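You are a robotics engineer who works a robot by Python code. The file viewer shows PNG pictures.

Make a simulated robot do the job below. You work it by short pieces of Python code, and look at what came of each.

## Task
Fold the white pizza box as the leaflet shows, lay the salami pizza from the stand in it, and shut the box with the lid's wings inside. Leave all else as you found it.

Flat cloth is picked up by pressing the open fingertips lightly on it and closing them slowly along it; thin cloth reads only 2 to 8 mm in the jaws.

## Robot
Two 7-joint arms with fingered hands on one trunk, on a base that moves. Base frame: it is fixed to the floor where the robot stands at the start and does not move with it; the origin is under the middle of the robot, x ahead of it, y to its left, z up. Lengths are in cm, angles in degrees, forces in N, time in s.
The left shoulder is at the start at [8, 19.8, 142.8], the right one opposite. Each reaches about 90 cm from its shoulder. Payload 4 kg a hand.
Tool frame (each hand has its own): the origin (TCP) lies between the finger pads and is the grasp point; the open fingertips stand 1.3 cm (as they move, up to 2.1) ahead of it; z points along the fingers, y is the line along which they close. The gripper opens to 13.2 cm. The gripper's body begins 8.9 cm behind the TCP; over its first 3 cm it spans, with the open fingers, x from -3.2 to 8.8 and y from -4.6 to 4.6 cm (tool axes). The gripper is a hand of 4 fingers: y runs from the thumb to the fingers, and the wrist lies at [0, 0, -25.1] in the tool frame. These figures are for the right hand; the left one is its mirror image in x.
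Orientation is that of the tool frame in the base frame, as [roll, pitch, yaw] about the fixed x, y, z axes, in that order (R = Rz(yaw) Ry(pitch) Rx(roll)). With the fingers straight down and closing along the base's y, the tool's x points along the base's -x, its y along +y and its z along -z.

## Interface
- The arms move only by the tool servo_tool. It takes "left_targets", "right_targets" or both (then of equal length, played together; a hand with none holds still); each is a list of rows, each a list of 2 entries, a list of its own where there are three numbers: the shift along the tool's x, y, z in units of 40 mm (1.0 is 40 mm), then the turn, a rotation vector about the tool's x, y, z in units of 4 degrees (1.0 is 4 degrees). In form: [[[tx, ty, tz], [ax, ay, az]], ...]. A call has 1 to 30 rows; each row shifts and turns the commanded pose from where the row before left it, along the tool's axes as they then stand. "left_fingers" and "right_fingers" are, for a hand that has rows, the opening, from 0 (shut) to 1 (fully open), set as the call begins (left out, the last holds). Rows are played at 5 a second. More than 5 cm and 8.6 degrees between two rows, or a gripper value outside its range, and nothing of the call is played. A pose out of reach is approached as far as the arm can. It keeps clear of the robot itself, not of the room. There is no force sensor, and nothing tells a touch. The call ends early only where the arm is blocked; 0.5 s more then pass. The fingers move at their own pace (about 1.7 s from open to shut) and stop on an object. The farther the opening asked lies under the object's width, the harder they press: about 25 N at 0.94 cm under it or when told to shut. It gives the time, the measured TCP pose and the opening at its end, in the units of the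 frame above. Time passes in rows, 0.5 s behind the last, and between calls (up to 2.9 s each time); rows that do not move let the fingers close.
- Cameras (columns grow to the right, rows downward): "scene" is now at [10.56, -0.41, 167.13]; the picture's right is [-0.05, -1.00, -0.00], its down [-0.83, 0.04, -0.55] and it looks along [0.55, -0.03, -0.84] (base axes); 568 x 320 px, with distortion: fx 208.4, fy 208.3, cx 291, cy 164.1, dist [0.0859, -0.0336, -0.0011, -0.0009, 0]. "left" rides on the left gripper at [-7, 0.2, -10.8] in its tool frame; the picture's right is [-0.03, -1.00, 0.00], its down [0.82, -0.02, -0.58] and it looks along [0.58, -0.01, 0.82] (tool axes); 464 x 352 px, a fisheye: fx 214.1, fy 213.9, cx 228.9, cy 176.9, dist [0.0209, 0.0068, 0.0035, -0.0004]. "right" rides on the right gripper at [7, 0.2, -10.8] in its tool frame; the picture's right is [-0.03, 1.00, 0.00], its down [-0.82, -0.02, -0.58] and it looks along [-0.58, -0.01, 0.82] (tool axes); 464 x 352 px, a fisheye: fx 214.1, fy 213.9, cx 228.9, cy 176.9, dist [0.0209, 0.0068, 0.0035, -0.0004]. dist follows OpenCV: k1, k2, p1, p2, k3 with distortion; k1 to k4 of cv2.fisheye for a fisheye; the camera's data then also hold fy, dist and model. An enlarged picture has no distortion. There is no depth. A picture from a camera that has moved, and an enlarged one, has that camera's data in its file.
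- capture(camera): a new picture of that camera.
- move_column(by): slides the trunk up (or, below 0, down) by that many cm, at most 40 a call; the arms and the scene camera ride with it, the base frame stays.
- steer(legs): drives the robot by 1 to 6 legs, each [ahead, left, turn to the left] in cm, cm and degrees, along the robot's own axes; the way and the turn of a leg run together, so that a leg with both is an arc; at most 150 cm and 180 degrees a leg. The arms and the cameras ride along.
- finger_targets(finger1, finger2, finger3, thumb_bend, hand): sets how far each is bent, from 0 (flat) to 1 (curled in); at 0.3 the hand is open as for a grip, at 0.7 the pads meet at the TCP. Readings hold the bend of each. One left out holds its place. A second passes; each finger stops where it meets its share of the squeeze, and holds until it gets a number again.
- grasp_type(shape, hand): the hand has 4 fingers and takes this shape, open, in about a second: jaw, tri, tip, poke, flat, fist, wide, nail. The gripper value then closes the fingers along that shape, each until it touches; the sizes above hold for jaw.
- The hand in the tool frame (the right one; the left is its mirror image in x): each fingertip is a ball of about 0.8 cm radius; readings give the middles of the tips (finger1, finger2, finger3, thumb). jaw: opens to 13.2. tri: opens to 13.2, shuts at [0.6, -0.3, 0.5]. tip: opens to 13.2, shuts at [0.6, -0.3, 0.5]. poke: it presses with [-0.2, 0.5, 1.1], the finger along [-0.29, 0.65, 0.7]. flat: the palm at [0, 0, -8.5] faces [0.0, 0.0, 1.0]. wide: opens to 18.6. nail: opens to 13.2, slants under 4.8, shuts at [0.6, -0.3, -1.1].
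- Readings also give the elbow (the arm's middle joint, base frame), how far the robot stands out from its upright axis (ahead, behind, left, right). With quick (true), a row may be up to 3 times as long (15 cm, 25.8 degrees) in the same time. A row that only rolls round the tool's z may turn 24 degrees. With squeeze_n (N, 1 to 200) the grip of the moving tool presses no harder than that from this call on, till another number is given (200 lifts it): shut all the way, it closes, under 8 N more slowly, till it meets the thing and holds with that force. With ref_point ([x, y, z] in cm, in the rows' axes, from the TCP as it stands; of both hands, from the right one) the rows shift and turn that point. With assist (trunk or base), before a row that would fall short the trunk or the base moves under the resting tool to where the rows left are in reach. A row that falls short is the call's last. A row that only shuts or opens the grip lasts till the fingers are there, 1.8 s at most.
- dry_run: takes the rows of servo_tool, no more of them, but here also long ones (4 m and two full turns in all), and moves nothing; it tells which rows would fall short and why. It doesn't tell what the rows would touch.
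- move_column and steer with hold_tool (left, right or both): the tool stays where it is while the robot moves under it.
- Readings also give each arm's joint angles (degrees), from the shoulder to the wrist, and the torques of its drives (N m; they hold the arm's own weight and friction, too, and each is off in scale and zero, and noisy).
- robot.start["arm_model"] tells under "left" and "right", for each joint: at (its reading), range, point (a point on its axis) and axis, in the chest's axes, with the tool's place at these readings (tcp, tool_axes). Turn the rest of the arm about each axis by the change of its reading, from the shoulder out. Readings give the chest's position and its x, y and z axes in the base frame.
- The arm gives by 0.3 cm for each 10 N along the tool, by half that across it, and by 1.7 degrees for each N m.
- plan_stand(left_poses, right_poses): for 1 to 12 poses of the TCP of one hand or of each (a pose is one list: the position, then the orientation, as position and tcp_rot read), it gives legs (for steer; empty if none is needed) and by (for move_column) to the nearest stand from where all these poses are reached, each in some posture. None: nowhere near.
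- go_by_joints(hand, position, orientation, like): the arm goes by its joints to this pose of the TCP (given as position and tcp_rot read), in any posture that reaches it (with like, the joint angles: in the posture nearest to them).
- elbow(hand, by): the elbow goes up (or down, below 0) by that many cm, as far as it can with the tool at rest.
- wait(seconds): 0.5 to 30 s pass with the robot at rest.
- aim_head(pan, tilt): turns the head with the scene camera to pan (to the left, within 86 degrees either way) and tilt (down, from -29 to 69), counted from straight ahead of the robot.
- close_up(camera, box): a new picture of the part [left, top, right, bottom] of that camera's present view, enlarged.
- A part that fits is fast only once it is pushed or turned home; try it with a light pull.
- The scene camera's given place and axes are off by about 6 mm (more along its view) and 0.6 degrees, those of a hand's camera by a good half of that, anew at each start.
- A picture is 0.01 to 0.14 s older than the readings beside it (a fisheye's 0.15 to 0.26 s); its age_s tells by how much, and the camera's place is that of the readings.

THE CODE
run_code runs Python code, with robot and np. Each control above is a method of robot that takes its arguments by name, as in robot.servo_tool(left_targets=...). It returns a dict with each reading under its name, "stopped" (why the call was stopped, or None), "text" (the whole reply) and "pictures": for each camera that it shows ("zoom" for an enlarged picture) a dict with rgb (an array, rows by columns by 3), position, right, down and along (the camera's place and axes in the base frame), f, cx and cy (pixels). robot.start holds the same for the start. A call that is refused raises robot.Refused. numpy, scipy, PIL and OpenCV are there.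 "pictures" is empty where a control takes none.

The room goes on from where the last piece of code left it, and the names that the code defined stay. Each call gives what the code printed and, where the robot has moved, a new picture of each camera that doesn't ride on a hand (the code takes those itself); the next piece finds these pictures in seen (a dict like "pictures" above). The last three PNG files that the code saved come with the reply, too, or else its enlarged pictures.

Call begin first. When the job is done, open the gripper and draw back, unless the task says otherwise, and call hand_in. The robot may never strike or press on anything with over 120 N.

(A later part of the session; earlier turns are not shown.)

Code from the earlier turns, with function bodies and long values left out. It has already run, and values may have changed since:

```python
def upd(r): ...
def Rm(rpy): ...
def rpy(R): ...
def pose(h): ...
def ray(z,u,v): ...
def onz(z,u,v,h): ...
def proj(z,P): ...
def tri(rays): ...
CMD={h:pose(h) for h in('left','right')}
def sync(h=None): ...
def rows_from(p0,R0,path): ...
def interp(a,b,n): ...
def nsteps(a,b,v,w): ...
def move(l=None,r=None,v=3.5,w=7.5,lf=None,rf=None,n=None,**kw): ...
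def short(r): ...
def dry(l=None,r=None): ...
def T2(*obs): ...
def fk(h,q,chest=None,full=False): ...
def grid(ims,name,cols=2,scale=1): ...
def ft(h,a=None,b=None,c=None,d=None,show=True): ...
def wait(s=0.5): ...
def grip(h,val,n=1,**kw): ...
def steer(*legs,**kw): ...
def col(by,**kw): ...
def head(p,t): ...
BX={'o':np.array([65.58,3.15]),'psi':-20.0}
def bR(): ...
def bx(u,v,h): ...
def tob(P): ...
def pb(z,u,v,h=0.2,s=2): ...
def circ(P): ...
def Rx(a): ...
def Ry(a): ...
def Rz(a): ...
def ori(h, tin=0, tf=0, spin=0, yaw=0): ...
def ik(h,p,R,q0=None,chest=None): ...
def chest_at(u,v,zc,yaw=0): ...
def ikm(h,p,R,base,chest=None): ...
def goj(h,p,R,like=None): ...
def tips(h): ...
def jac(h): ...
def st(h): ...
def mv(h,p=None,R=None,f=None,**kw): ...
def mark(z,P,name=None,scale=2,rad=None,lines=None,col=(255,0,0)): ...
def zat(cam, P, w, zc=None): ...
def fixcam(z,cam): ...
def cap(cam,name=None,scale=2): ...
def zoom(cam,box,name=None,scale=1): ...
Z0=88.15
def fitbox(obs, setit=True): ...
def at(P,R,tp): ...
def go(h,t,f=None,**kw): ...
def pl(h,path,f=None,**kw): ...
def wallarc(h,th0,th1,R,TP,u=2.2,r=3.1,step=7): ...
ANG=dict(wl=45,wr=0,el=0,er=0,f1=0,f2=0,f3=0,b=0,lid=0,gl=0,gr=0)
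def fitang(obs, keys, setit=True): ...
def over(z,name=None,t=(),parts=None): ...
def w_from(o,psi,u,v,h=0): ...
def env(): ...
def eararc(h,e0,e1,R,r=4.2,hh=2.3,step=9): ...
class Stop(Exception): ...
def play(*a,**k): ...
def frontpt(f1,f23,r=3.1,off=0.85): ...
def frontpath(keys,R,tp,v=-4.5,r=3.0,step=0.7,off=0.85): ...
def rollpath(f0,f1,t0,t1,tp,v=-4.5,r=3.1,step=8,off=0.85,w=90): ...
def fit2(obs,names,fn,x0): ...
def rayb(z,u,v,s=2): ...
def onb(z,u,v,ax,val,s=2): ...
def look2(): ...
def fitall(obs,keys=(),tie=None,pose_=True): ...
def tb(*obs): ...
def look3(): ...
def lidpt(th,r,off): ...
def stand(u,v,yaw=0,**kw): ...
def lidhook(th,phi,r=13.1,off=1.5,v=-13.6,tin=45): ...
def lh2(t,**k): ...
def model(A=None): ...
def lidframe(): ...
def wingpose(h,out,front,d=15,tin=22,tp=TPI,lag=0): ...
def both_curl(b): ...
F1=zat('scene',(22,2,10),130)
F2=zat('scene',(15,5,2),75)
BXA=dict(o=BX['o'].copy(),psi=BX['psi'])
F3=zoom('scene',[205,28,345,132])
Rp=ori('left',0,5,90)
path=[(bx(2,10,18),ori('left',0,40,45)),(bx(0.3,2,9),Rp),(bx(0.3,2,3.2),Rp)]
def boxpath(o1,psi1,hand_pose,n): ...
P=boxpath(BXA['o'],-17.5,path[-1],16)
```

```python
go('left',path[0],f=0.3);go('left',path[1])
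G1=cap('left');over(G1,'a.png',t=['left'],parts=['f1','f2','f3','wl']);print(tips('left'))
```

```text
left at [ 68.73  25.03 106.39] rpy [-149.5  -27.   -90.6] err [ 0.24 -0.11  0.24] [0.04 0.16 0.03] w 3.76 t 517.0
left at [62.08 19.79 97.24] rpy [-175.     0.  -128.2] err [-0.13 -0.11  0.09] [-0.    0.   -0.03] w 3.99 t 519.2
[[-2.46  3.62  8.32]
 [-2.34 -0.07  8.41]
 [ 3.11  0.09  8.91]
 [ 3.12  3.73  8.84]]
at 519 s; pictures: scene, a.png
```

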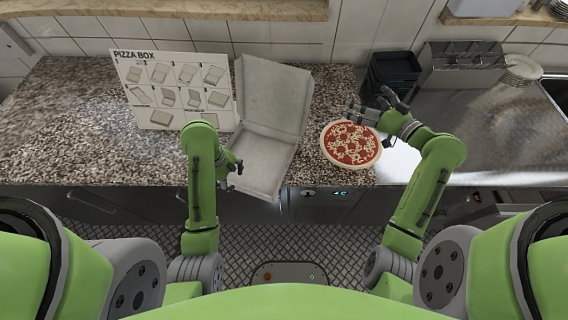

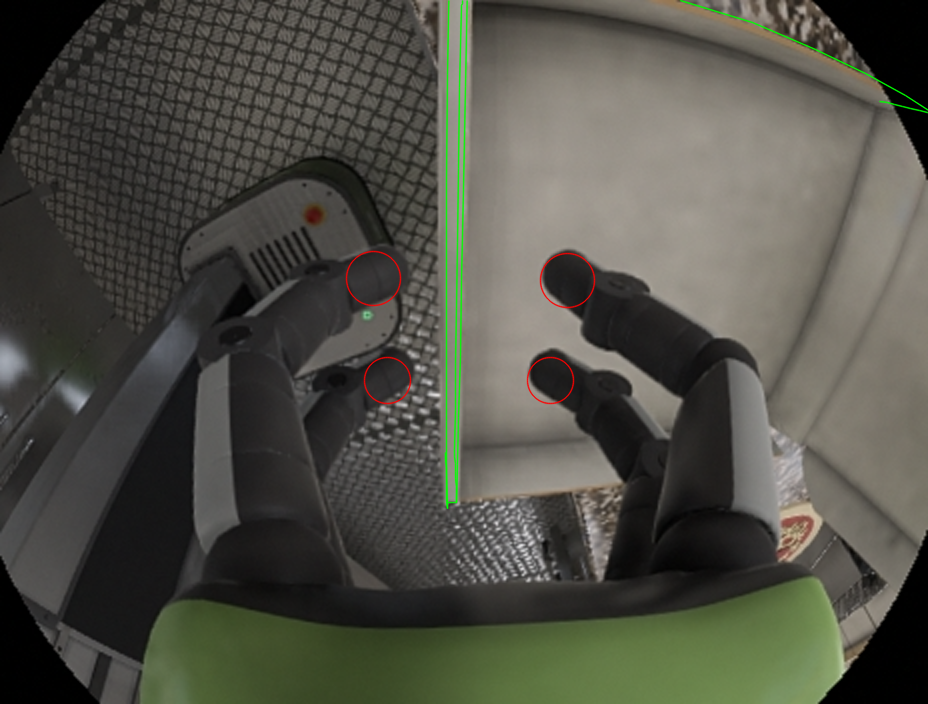

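```python
go('left',path[2],v=2)
grip('left',0,squeeze_n=15)
pl('left',P);st('left')
grip('left',0.3)
BX['o']=BXA['o'].copy();BX['psi']=-17.5
mv('left',(0.3,2,10),v=2)
mv('left',(6,20,14),ori('left',10,5,90))
F1=zoom('scene',[215,45,365,215]);over(F1,'a.png');F2=zat('scene',(13,0,2),70);over(F2,'b.png');
```

```text
left at [62.16 19.94 91.5 ] rpy [-175.1   -0.2 -128. ] err [-0.05  0.04  0.15] [-0.1   0.2   0.17] w 3.99 t 520.3
left w 0.58 [0.69, 0.69, 0.68, 0.68] [[-1.77, 1.02, 0.47], [1.79, 0.86, 0.54], [1.81, -1.0, 0.63], [-1.81, -1.12, 0.47]]
left at [53.65  7.58 91.54] rpy [-175.4   -0.4 -107.4] err [ 0.01 -0.02  0.19] [-0.26  0.5   0.1 ] w 0.65 t 526.0
left cmd [  1.16 -12.97   3.2 ] err [ 0.02 -0.01  0.19] rot [-0.52  0.23  0.1 ] tq [0.4, 5.47, 10.45, 7.04] tips_t [ 0.89  0.49  0.86  0.54 -0.95  0.53 -1.    0.42]
left w 3.94 [0.58, 0.58, 0.58, 0.58] [[-1.84, 2.72, 0.54], [1.79, 2.73, 0.53], [1.76, -2.66, 0.59], [-1.73, -2.81, 0.53]]
left at [53.68  7.86 98.34] rpy [-175.2   -0.3 -107.6] err [0.04 0.26 0.19] [-0.23  0.28 -0.1 ] w 3.99 t 528.5
left at [ 64.55  23.2  102.25] rpy [-175.3  -10.4 -107.5] err [0.06 0.15 0.1 ] [-0.29  0.4  -0.05] w 3.99 t 530.2
at 530 s; pictures: scene, a.png, b.png
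```

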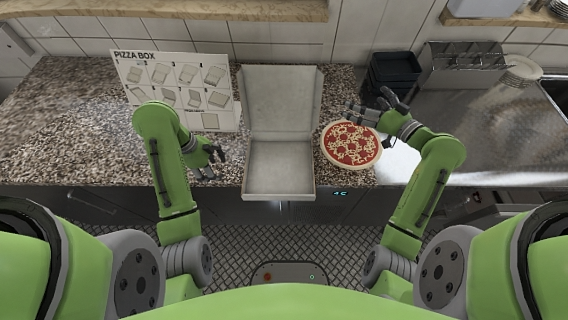

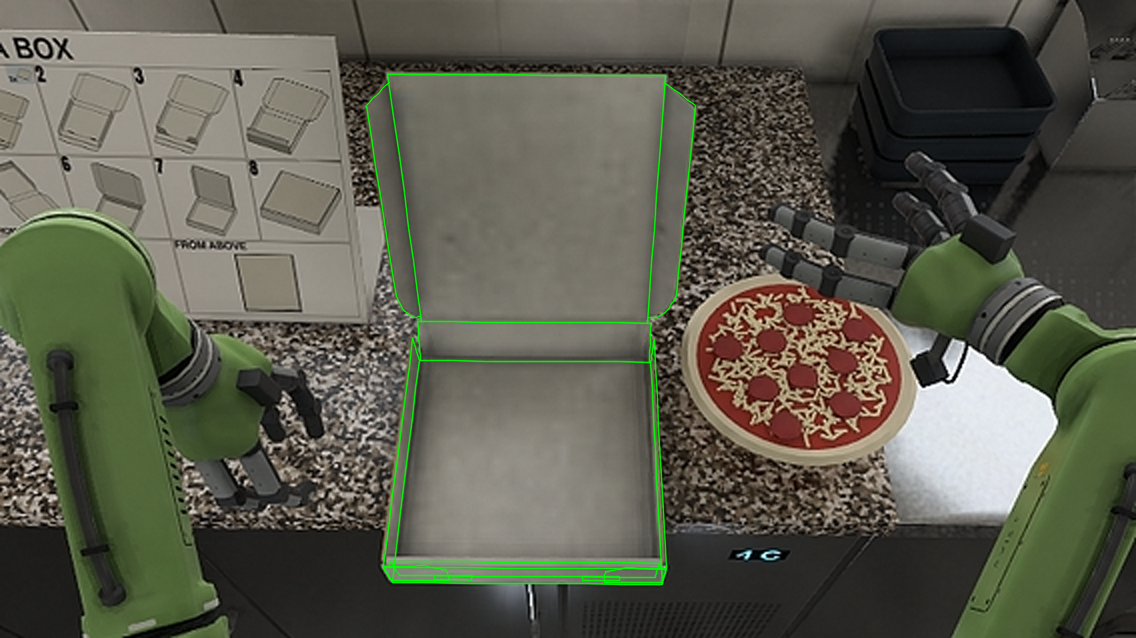

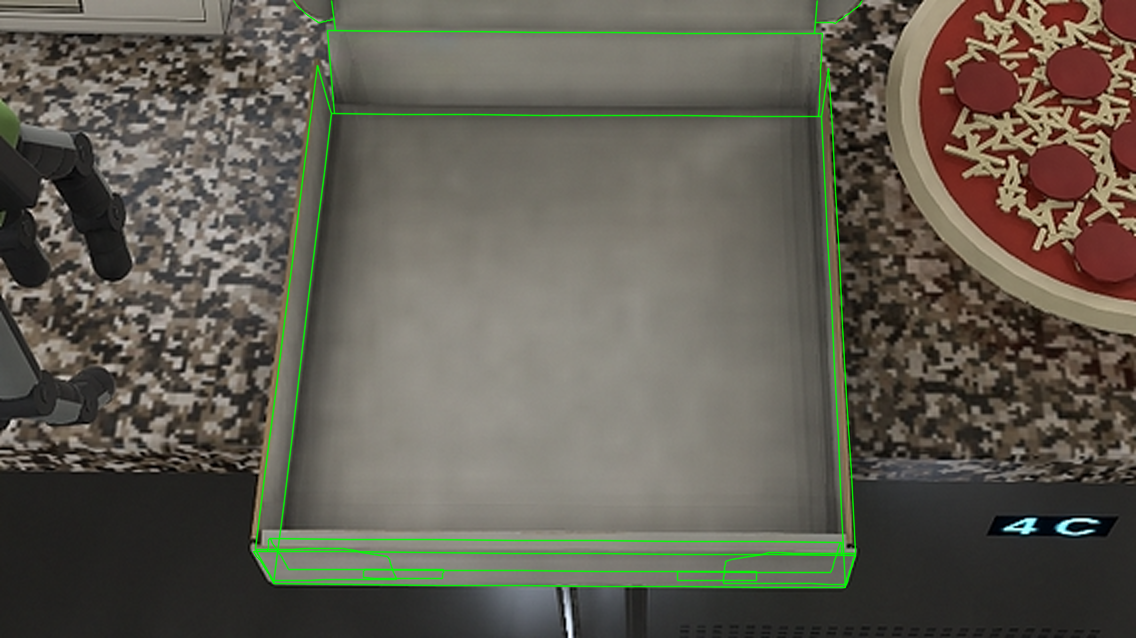

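```python
TPS=(0,7.4,0.5)
def wp(h,out,front,d=13,tin=0): return wingpose(h,out,front,d=d,tin=tin,tp=TPS)
mv('left',(14,6,12),ori('left',0,0,90),f=0.8)
mv('left',(17.3,3,3),v=2,verbose=False)
for hh in [1.5,0.7,0.0]: mv('left',(17.3,3,hh),v=0.7,verbose=False);st('left')
go('right',wp('right',5,8),f=1.0)
go('right',wp('right',4.4,1.6),v=2)
G2=cap('right');ims=[over(G2,parts=['gr','lid'])]
go('right',wp('right',2.0,1.8),v=0.5)
G2=cap('right');ims+=[over(G2,parts=['gr','lid'])];grid(ims,'a.png',2,0.8)
F1=zat('scene',(24,-4,12),100);over(F1,'b.png',parts=['base','lid'],t=['right']);
```

```text
left at [ 67.88   7.11 100.12] rpy [ 179.7   -0.1 -107.7] err [-0.03 -0.19 -0.03] [-0.    0.32 -0.2 ] w 10.41 t 531.9
left cmd [17.3  3.   1.5] err [-0.04  0.1   0.16] rot [-0.1  0.3 -0.1] tq [-0.39, 12.78, 13.49, 7.48] tips_t [ 6.12  0.52  6.04  0.62 -5.94  0.61 -6.09  0.54]
left cmd [17.3  3.   0.7] err [ 0.1  -0.01  0.69] rot [-0.3 -0.2 -0.1] tq [-0.4, 7.54, 6.86, 2.86] tips_t [ 6.12  0.52  6.07  0.52 -5.91  0.48 -6.09  0.54]
left cmd [17.3  3.   0. ] err [0.2  0.05 1.39] rot [-0.2 -0.1 -0.1] tq [-1.22, 2.99, 2.79, -0.31] tips_t [ 6.21  0.49  6.2   0.5  -5.91  0.48 -6.09  0.54]
right at [ 69.55 -25.89 107.21] rpy [179.8  69.7 162.1] err [-0.22 -0.12  0.11] [ 0.01 -0.21 -0.21] w 13.19 t 538.2
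right at [ 75.59 -27.19 105.04] rpy [179.8  69.7 162.1] err [-0.08 -0.19  0.18] [ 0.01 -0.21 -0.21] w 13.19 t 539.5
right at [ 76.16 -25.03 105.13] rpy [179.5  69.7 161.9] err [-0.05 -0.37  0.2 ] [ 0.11 -0.24 -0.13] w 13.19 t 541.0
at 541 s; pictures: scene, a.png, b.png
```

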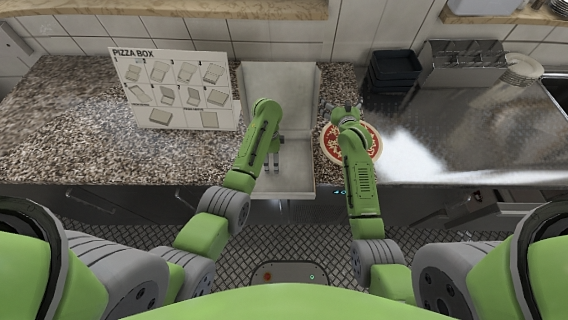

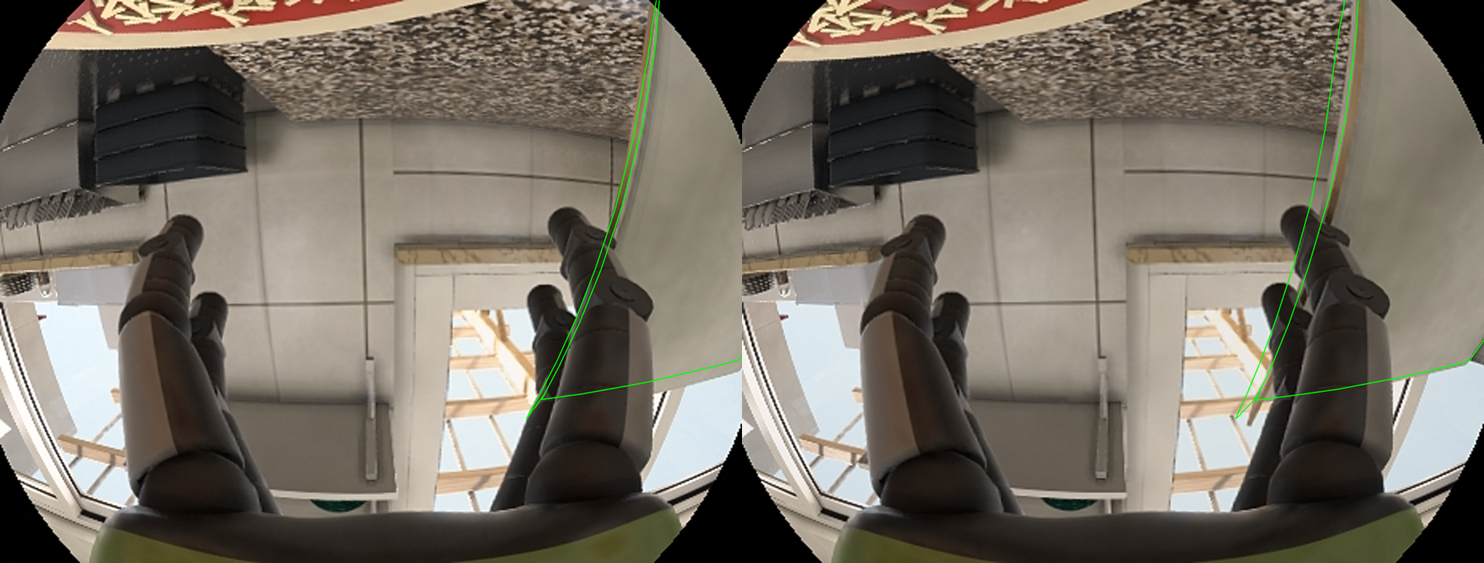

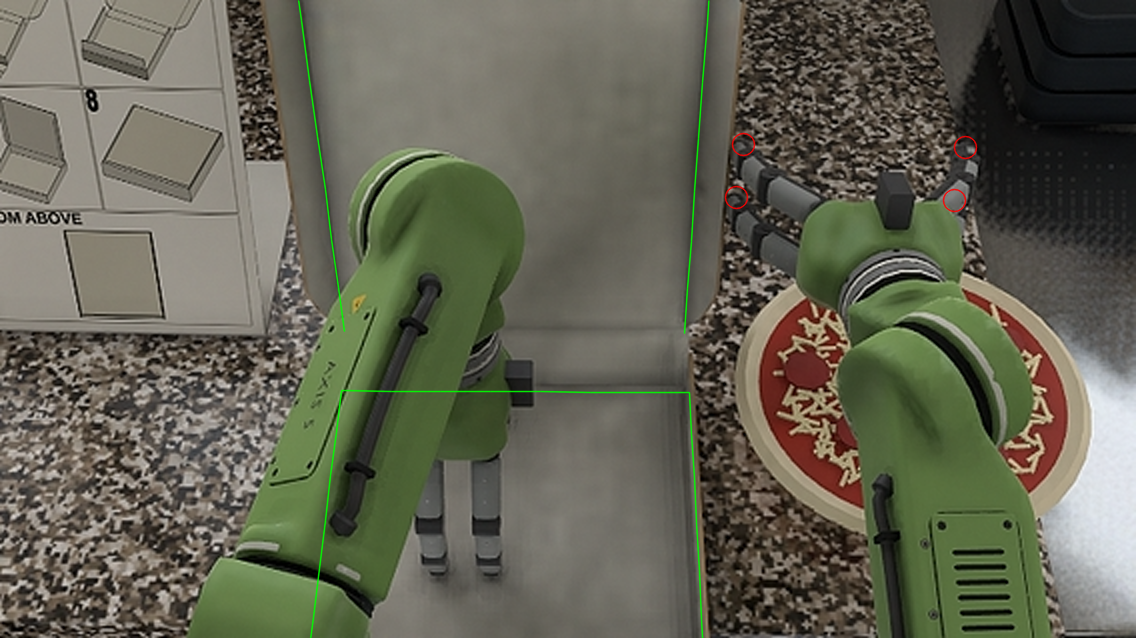

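```python
ims=[];fs=[]
for out,fr in[(0.7,1.9),(-0.4,2.0)]:
    go('right',wp('right',out,fr),v=0.4);ims.append(cap('right'));fs.append(zat('scene',(35,-8,24),50))
grid(ims,'a.png',2,1.5);grid(fs,'b.png',2,1.3);st('left');st('right')
```

```text
right at [ 76.45 -23.82 105.12] rpy [179.6  69.7 161.8] err [-0.06 -0.43  0.16] [ 0.07 -0.23 -0.33] w 13.2 t 542.3
right at [ 76.76 -22.74 105.15] rpy [179.2  69.8 161.3] err [ 0.01 -0.43  0.15] [ 0.17 -0.37 -0.45] w 13.16 t 543.4
left cmd [17.3  3.   0. ] err [ 0.4  -0.14  1.5 ] rot [-0.2  0.1 -0. ] tq [-1.97, 2.02, 1.24, -1.02] tips_t [ 6.1   0.47  5.99  0.55 -5.98  0.53 -6.08  0.56]
right cmd [ 31.34 -19.58  16.85] err [ 0.14 -0.4   0.15] rot [ 0.28 -0.3  -0.45] tq [-5.07, 9.05, 12.44, 7.92] tips_t [ 7.22  0.6   7.33  0.57 -7.37  0.61 -7.47  0.52]
at 543 s; pictures: scene, a.png, b.png
```

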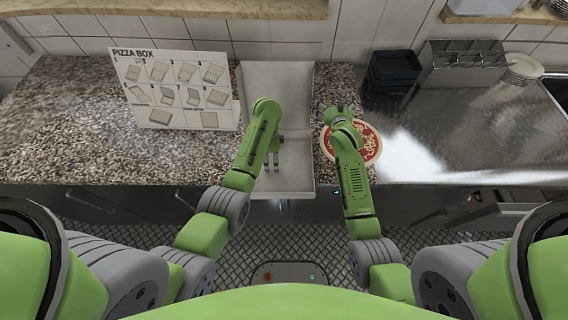

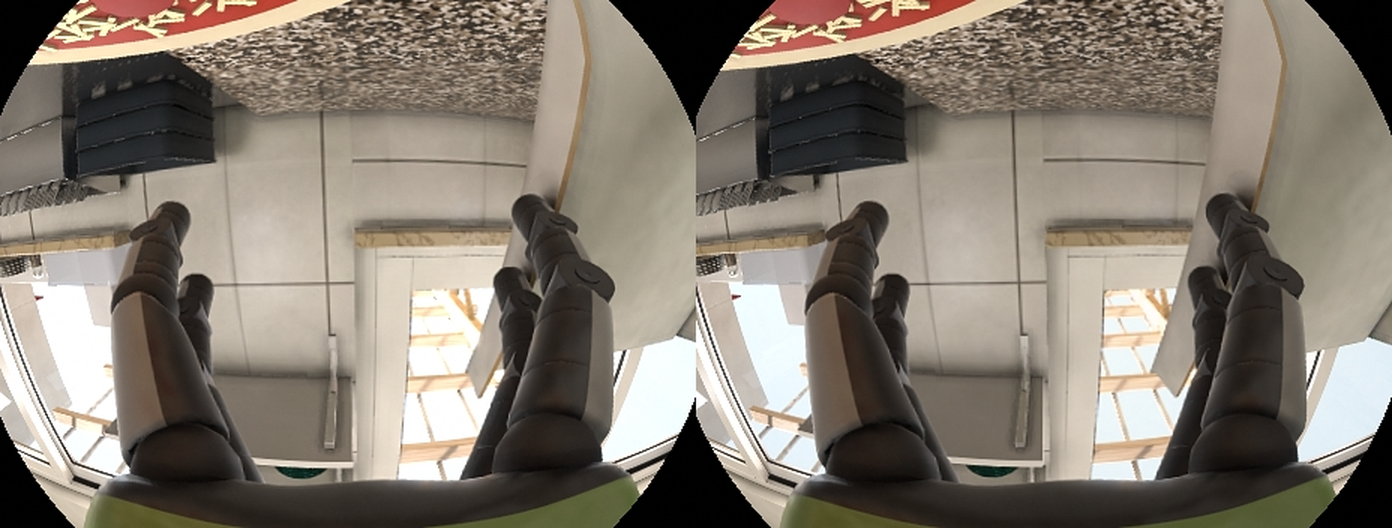

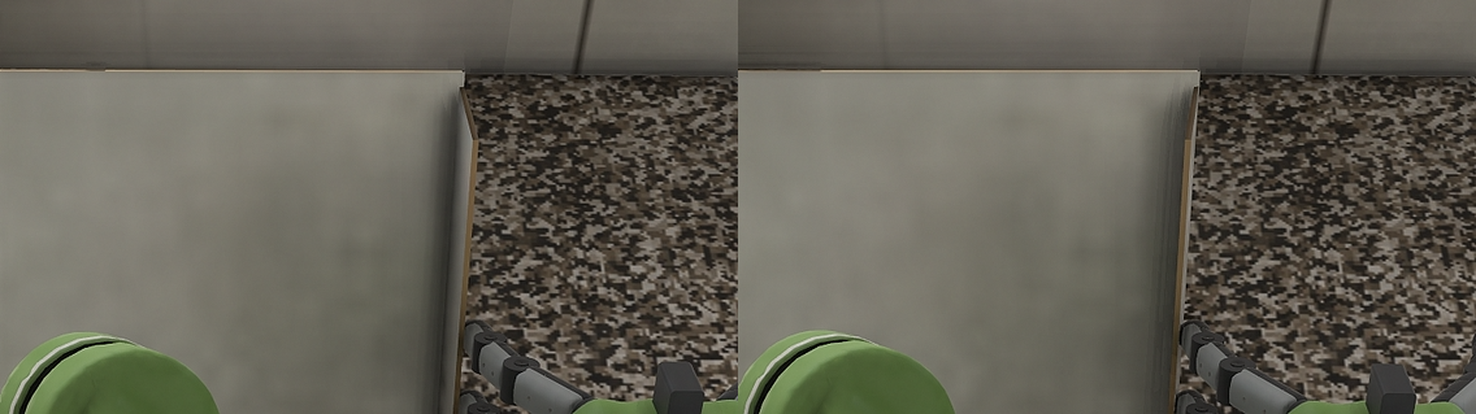

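```python
go('right',wp('right',-1.0,1.9),v=0.3);wait(5);fs=[zat('scene',(35,-8,24),50)]
go('right',wp('right',3.5,2.0),v=0.8)
go('right',wp('right',6,8),v=2)
fs.append(zat('scene',(35,-8,24),50));grid(fs,'b.png',2,1.3)
F3=zoom('scene',[220,45,340,145]);ANG['gr']=70;over(F3,'a.png',parts=['lid','gl','gr','b']);
```

```text
right at [ 76.97 -22.28 105.27] rpy [179.4  69.9 161.4] err [-0.05 -0.51  0.31] [ 0.08 -0.44 -0.54] w 13.07 t 544.5
right at [ 75.39 -26.14 105.07] rpy [179.8  69.6 162.2] err [-0.19 -0.11  0.07] [ 0.04 -0.11 -0.11] w 13.21 t 551.9
right at [ 69.15 -26.99 107.27] rpy [179.8  69.6 162.3] err [-0.32 -0.26  0.17] [ 0.04 -0.11 -0.01] w 13.21 t 553.2
at 553 s; pictures: scene, b.png, a.png
```

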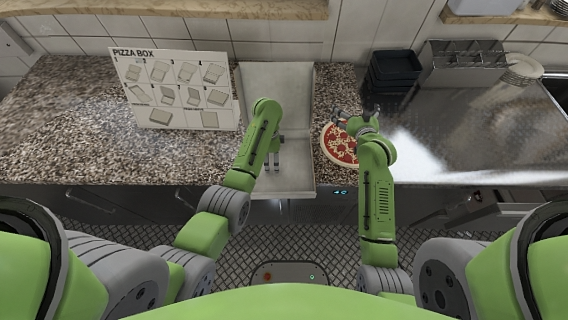

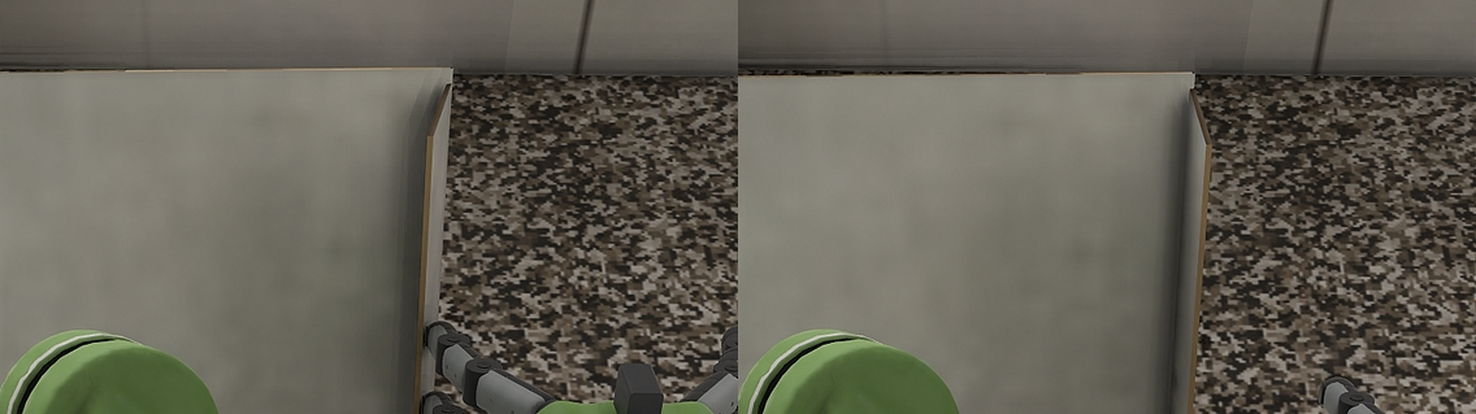

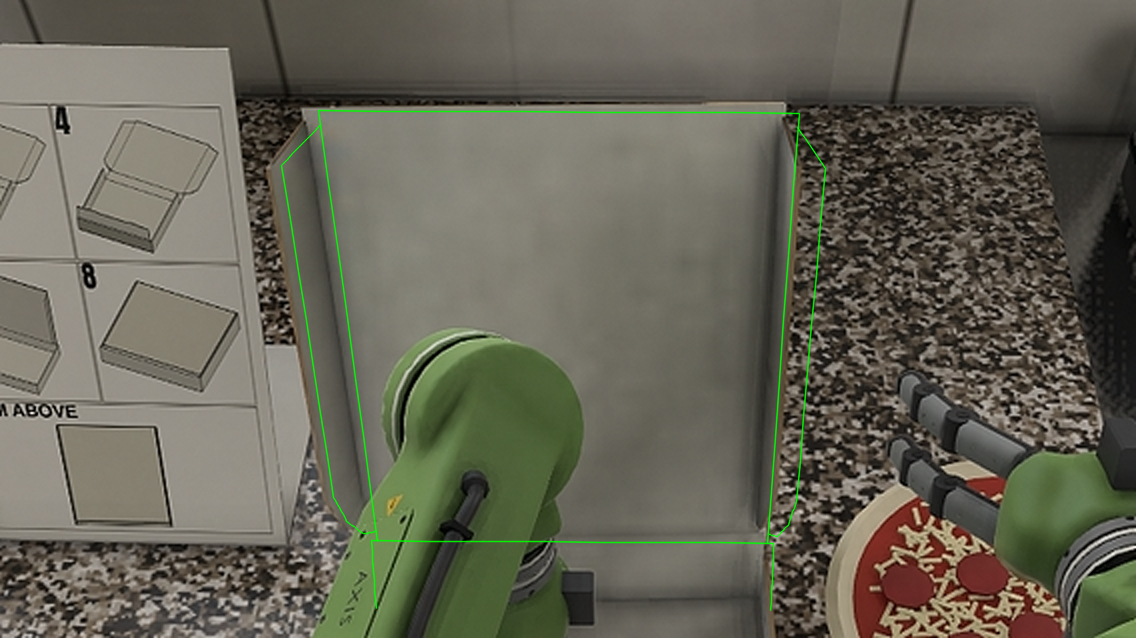

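```python
ANG['gr']=80
mv('left',(17,3,10),v=2);sync('left')
F2=zat('scene',(13,0,2),70)
mv('left',(4,20,14),ori('left',10,5,90),f=0.3)
F2=zat('scene',(13,0,2),70);over(F2,'b.png');env()
```

```text
left at [70.07  3.46 98.15] rpy [ 179.7    0.  -107.5] err [ 0.2  -0.07  0.  ] [ 0.09  0.29 -0.  ] w 10.4 t 554.9
left at [ 62.45  23.58 102.24] rpy [-174.7  -10.1 -107.7] err [-0.13 -0.07  0.09] [-0.18 -0.25 -0.15] w 3.96 t 557.0
edge [array([ 6.37, 20.59,  0.  ]), array([  6.06, -17.11,   0.  ])] pizza [ 24.1  -27.72   5.  ] leaf [array([31.36, 19.63,  0.  ]), array([47.15, 19.47, 26.4 ])] chest [-36.34  -4.58  48.98]
at 557 s; pictures: scene, b.png
```

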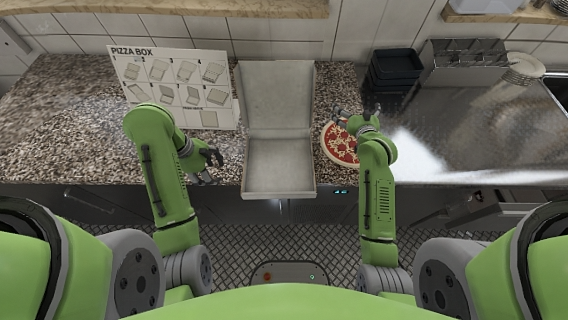

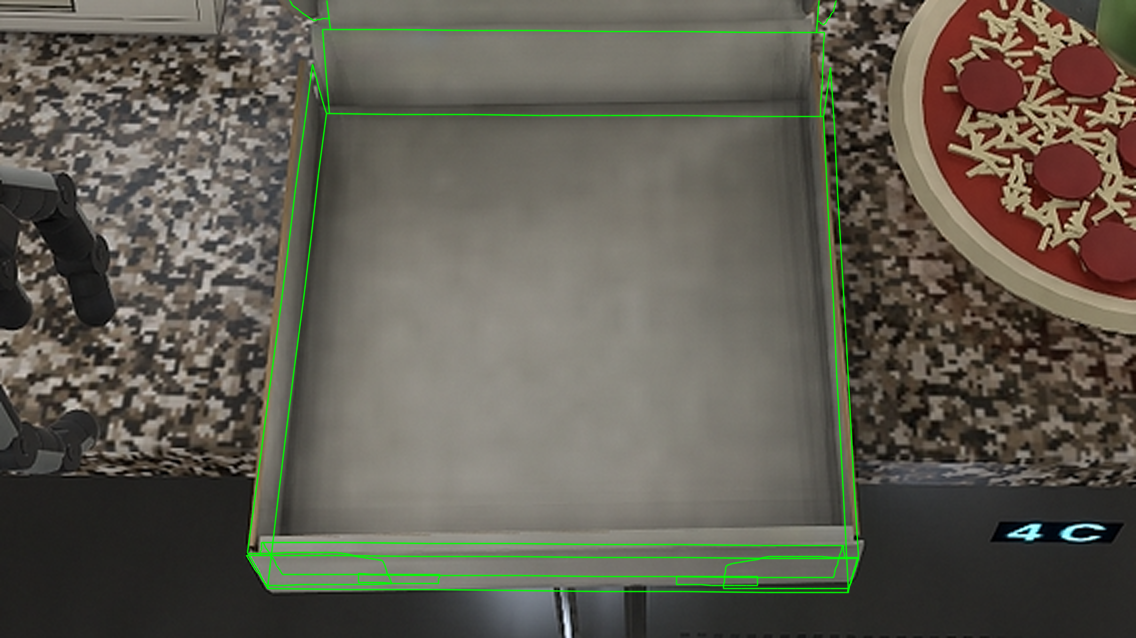

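```python
import inspect
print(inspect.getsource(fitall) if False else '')
env()
st('left'); st('right')
z=zat('scene',(14,0,4),95)
over(z,'a.png')
cap('scene','b.png')
print(BX,ANG)
```

```text
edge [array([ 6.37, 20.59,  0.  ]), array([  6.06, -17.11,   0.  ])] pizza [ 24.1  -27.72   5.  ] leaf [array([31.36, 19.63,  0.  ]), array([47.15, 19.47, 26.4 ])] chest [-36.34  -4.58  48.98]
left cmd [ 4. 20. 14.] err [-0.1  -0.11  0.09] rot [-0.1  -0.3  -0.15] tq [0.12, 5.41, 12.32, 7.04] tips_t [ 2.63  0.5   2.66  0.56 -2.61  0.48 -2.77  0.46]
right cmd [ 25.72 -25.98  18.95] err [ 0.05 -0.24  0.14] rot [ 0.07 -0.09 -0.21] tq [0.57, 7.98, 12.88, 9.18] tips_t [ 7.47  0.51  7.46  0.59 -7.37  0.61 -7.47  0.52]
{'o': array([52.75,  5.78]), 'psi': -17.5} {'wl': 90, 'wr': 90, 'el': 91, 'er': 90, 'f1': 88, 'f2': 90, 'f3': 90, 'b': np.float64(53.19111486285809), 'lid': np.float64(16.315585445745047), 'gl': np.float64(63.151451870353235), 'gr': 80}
at 557 s; pictures: a.png, b.png
```

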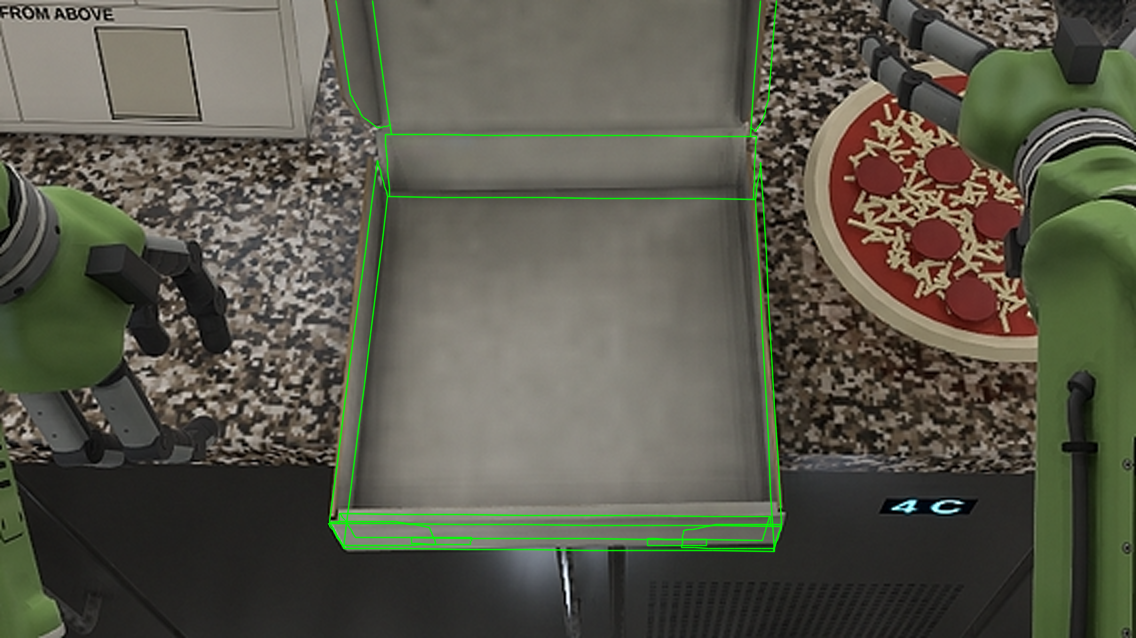

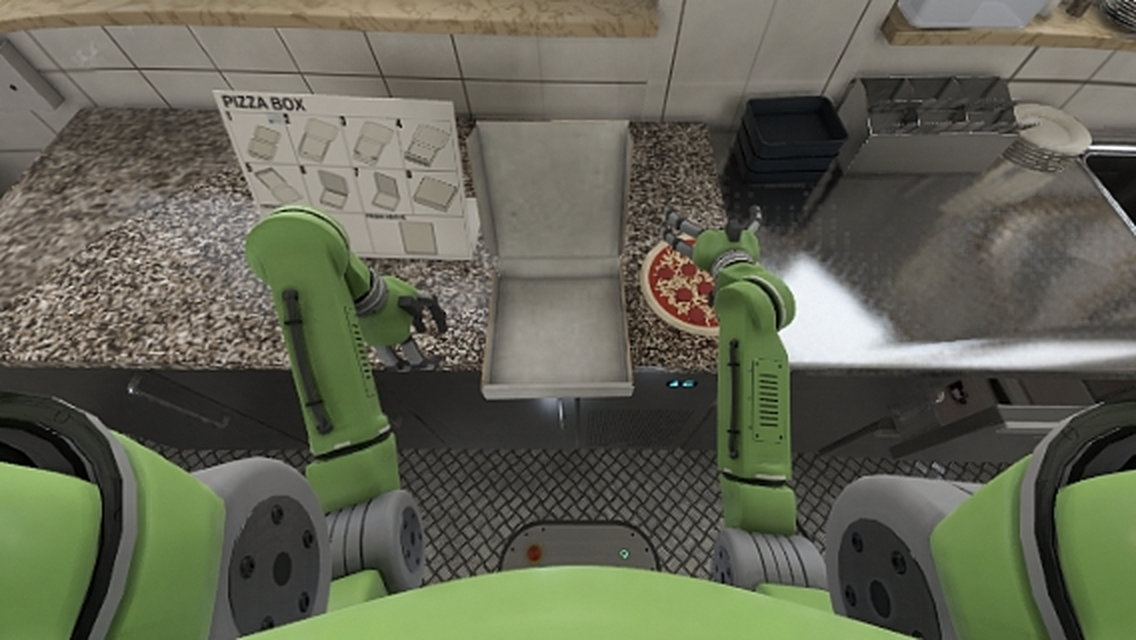

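```python
r=fitall([(F2,254,548,'wl',1),(F2,304,61,'wl',2),(F2,857,538,'wr',1),(F2,822,56,'wr',2)],[],pose_=True)
print(r,BX)
over(z,'a.png')
env()
```

```text
shift [ 0.51 -0.13] turn 1.22 {'o': array([53.2 ,  5.51]), 'psi': np.float64(-16.279665033839777)} {} res [0.12 0.02 0.14 0.06]
None {'o': array([53.2 ,  5.51]), 'psi': np.float64(-16.279665033839777)}
edge [array([ 6.3 , 20.59,  0.  ]), array([  5.19, -17.1 ,   0.  ])] pizza [ 23.   -28.09   5.  ] leaf [array([31.27, 19.1 ,  0.  ]), array([47.05, 18.6 , 26.4 ])] chest [-36.93  -3.67  48.98]
at 557 s; pictures: a.png
```

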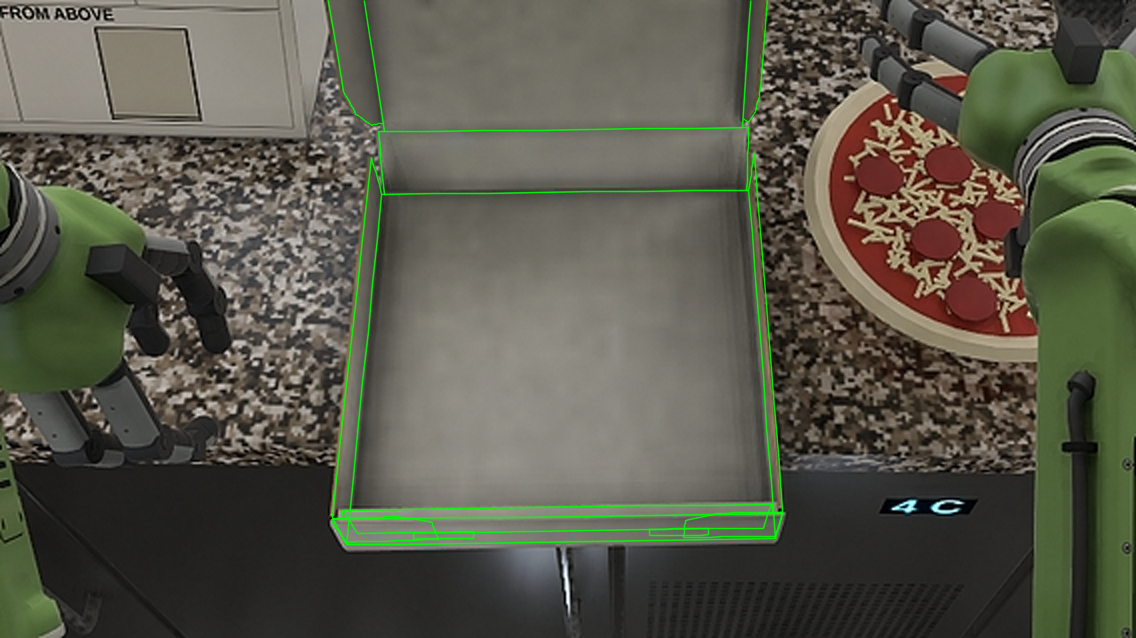

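```python
R=ori('left',0,5,90)
mv('left',(0.3,2,12),R,f=0.3)
mv('left',(0.3,2,8),R)
st('left')
z=zat('scene',(2,0,4),70); over(z,'a.png',t=['left'])
cap('left','b.png')
```

```text
STOPPED stopped in row 2 (left hand): the arm was blocked (arm near the robot's body); the commanded pose is now the measured one ["left hand out of reach, approached as far as the arm can: row 1 (row 1: the arm would meet the robot's body; short by 1.0 cm and 1.0 degrees)", "stopped in row 2 (left hand): the arm was blocked (arm near the robot's body); the commanded pose is now the measured one"]
left at [ 62.25  23.48 102.25] rpy [-174.8  -10.1 -107.7] err [ 8.2  16.14  2.1 ] [-9.72  2.76 -1.4 ] w 3.98 t 558.0
Traceback (most recent call last):
  File "code102", line 2, in <module>
    mv('left',(0.3,2,12),R,f=0.3)
    ~~^^^^^^^^^^^^^^^^^^^^^^^^^^^
  File "code20", line 12, in mv
    return move(l=t,lf=f,**kw) if h=='left' else move(r=t,rf=f,**kw)
           ~~~~^^^^^^^^^^^^^^^
  File "code5", line 53, in move
    return play(interp(CMD['left'],l,n) if l is not None else None,interp(CMD['right'],r,n) if r is not None else None,lf,rf,**kw)
  File "code47", line 9, in play
    raise Stop('move stopped')
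Stop: move stopped
at 558 s; pictures: scene
```

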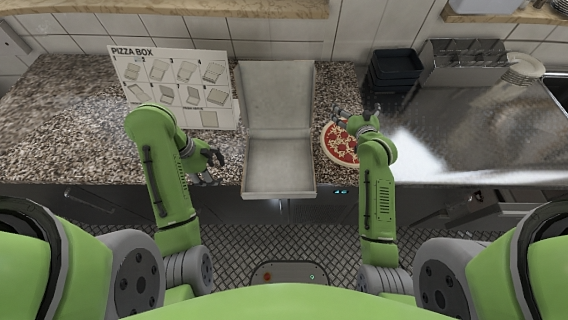

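```python
sync()
stand(-43,-3,0)
sync()
env(); st('left')
R=ori('left',0,5,90)
print(dry(l=[(bx(0.3,2,12),R),(bx(0.3,2,3.2),R),(bx(8,3,3.2),R)]))
```

```text
base [11.67, 14.44, -16.4] None []
stand [-42.37  -3.07] -0.12033496616022177
edge [array([ 6.3 , 20.59,  0.  ]), array([  5.19, -17.1 ,   0.  ])] pizza [ 23.   -28.09   5.  ] leaf [array([31.27, 19.1 ,  0.  ]), array([47.05, 18.6 , 26.4 ])] chest [-43.08  -2.87  49.04]
left cmd [-2.58 20.93 14.23] err [0. 0. 0.] rot [0. 0. 0.] tq [-0.59, 5.7, 12.25, 6.54] tips_t [ 2.87  0.53  2.82  0.46 -2.82  0.47 -2.77  0.46]
every row is in reach
left fingertips at the last pose, as now bent (base frame): [[60.0, 8.5, 90.4], [58.9, 5.1, 90.5], [64.3, 3.5, 90.9], [65.3, 7.0, 90.9]]
at 560 s; pictures: scene
```

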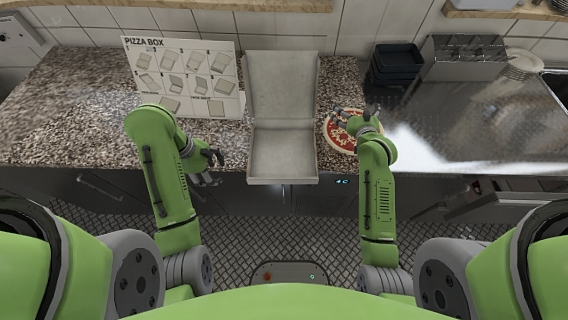

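```python
mv('left',(0.3,2,13),R,f=0.3)
mv('left',(0.3,2,8),R)
st('left')
z=zat('scene',(10,0,4),75); over(z,'a.png',t=['left'])
cap('left','b.png')
```

```text
left at [ 54.62   7.17 100.96] rpy [-175.2    0.  -106. ] err [ 0.57 -0.17 -0.19] [0.06 0.19 0.28] w 3.98 t 562.2
left at [54.4   7.33 95.99] rpy [-175.2    0.  -106.1] err [ 0.35 -0.01 -0.16] [0.06 0.19 0.18] w 3.98 t 563.2
left cmd [0.3 2.  8. ] err [ 0.34  0.08 -0.16] rot [-0.    0.2   0.18] tq [0.03, 7.29, 12.45, 7.31] tips_t [ 2.87  0.53  2.82  0.46 -2.82  0.47 -2.77  0.46]
at 563 s; pictures: scene, a.png, b.png
```

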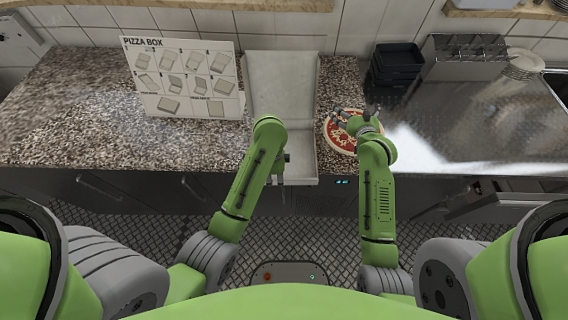

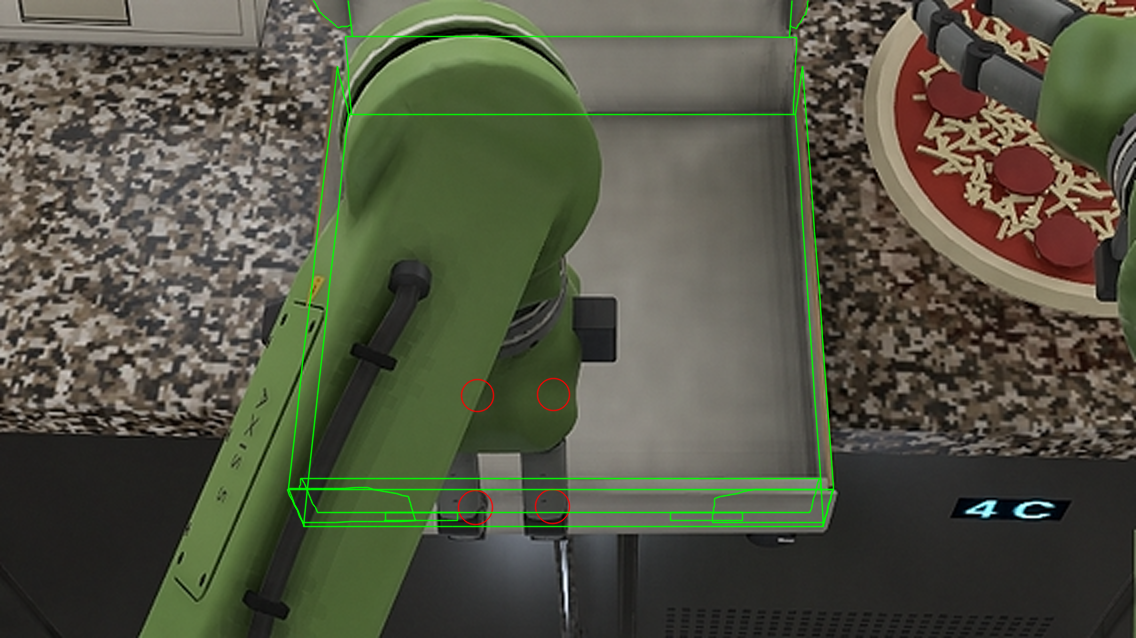

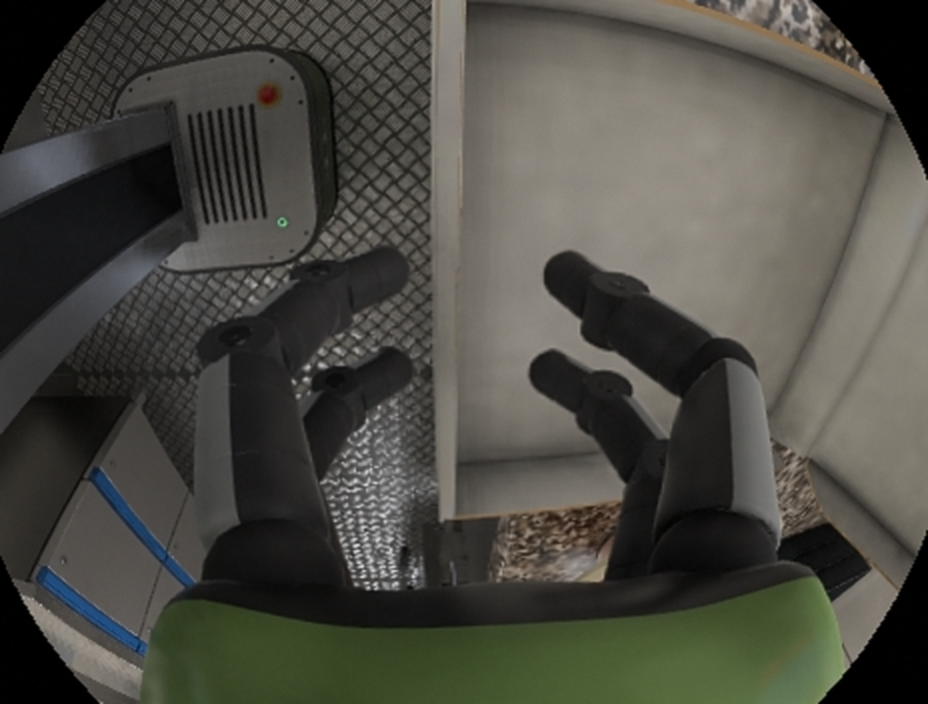

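```python
mv('left',(-0.3,2,6.5),R)
mv('left',(-0.3,2,3.3),R)
st('left')
cap('left','a.png')
grip('left',0,squeeze_n=15)
st('left')
cap('left','b.png')
z=zat('scene',(10,0,4),75); over(z,'c.png',t=['left'])
```

```text
left at [53.87  7.75 94.59] rpy [-175.2    0.  -106. ] err [ 0.4   0.24 -0.06] [0.06 0.19 0.28] w 3.98 t 563.8
left at [53.96  7.45 91.41] rpy [-175.2    0.  -106.1] err [ 0.49 -0.06 -0.04] [0.06 0.19 0.18] w 3.98 t 564.6
left cmd [-0.3  2.   3.3] err [ 0.49  0.08 -0.04] rot [-0.    0.2   0.18] tq [-0.18, 6.98, 12.37, 7.41] tips_t [ 2.87  0.53  2.82  0.46 -2.82  0.47 -2.77  0.46]
left w 0.66 [0.67, 0.67, 0.68, 0.68] [[-1.79, 1.23, 0.47], [1.88, 1.31, 0.58], [1.74, -1.09, 0.59], [-1.77, -1.05, 0.49]]
left cmd [-0.3  2.   3.3] err [ 0.5   0.06 -0.01] rot [-0.1   0.2   0.18] tq [0.19, 7.52, 11.82, 6.82] tips_t [ 1.23  0.47  1.31  0.58 -1.09  0.59 -1.05  0.49]
at 567 s; pictures: scene, a.png, b.png, c.png
```

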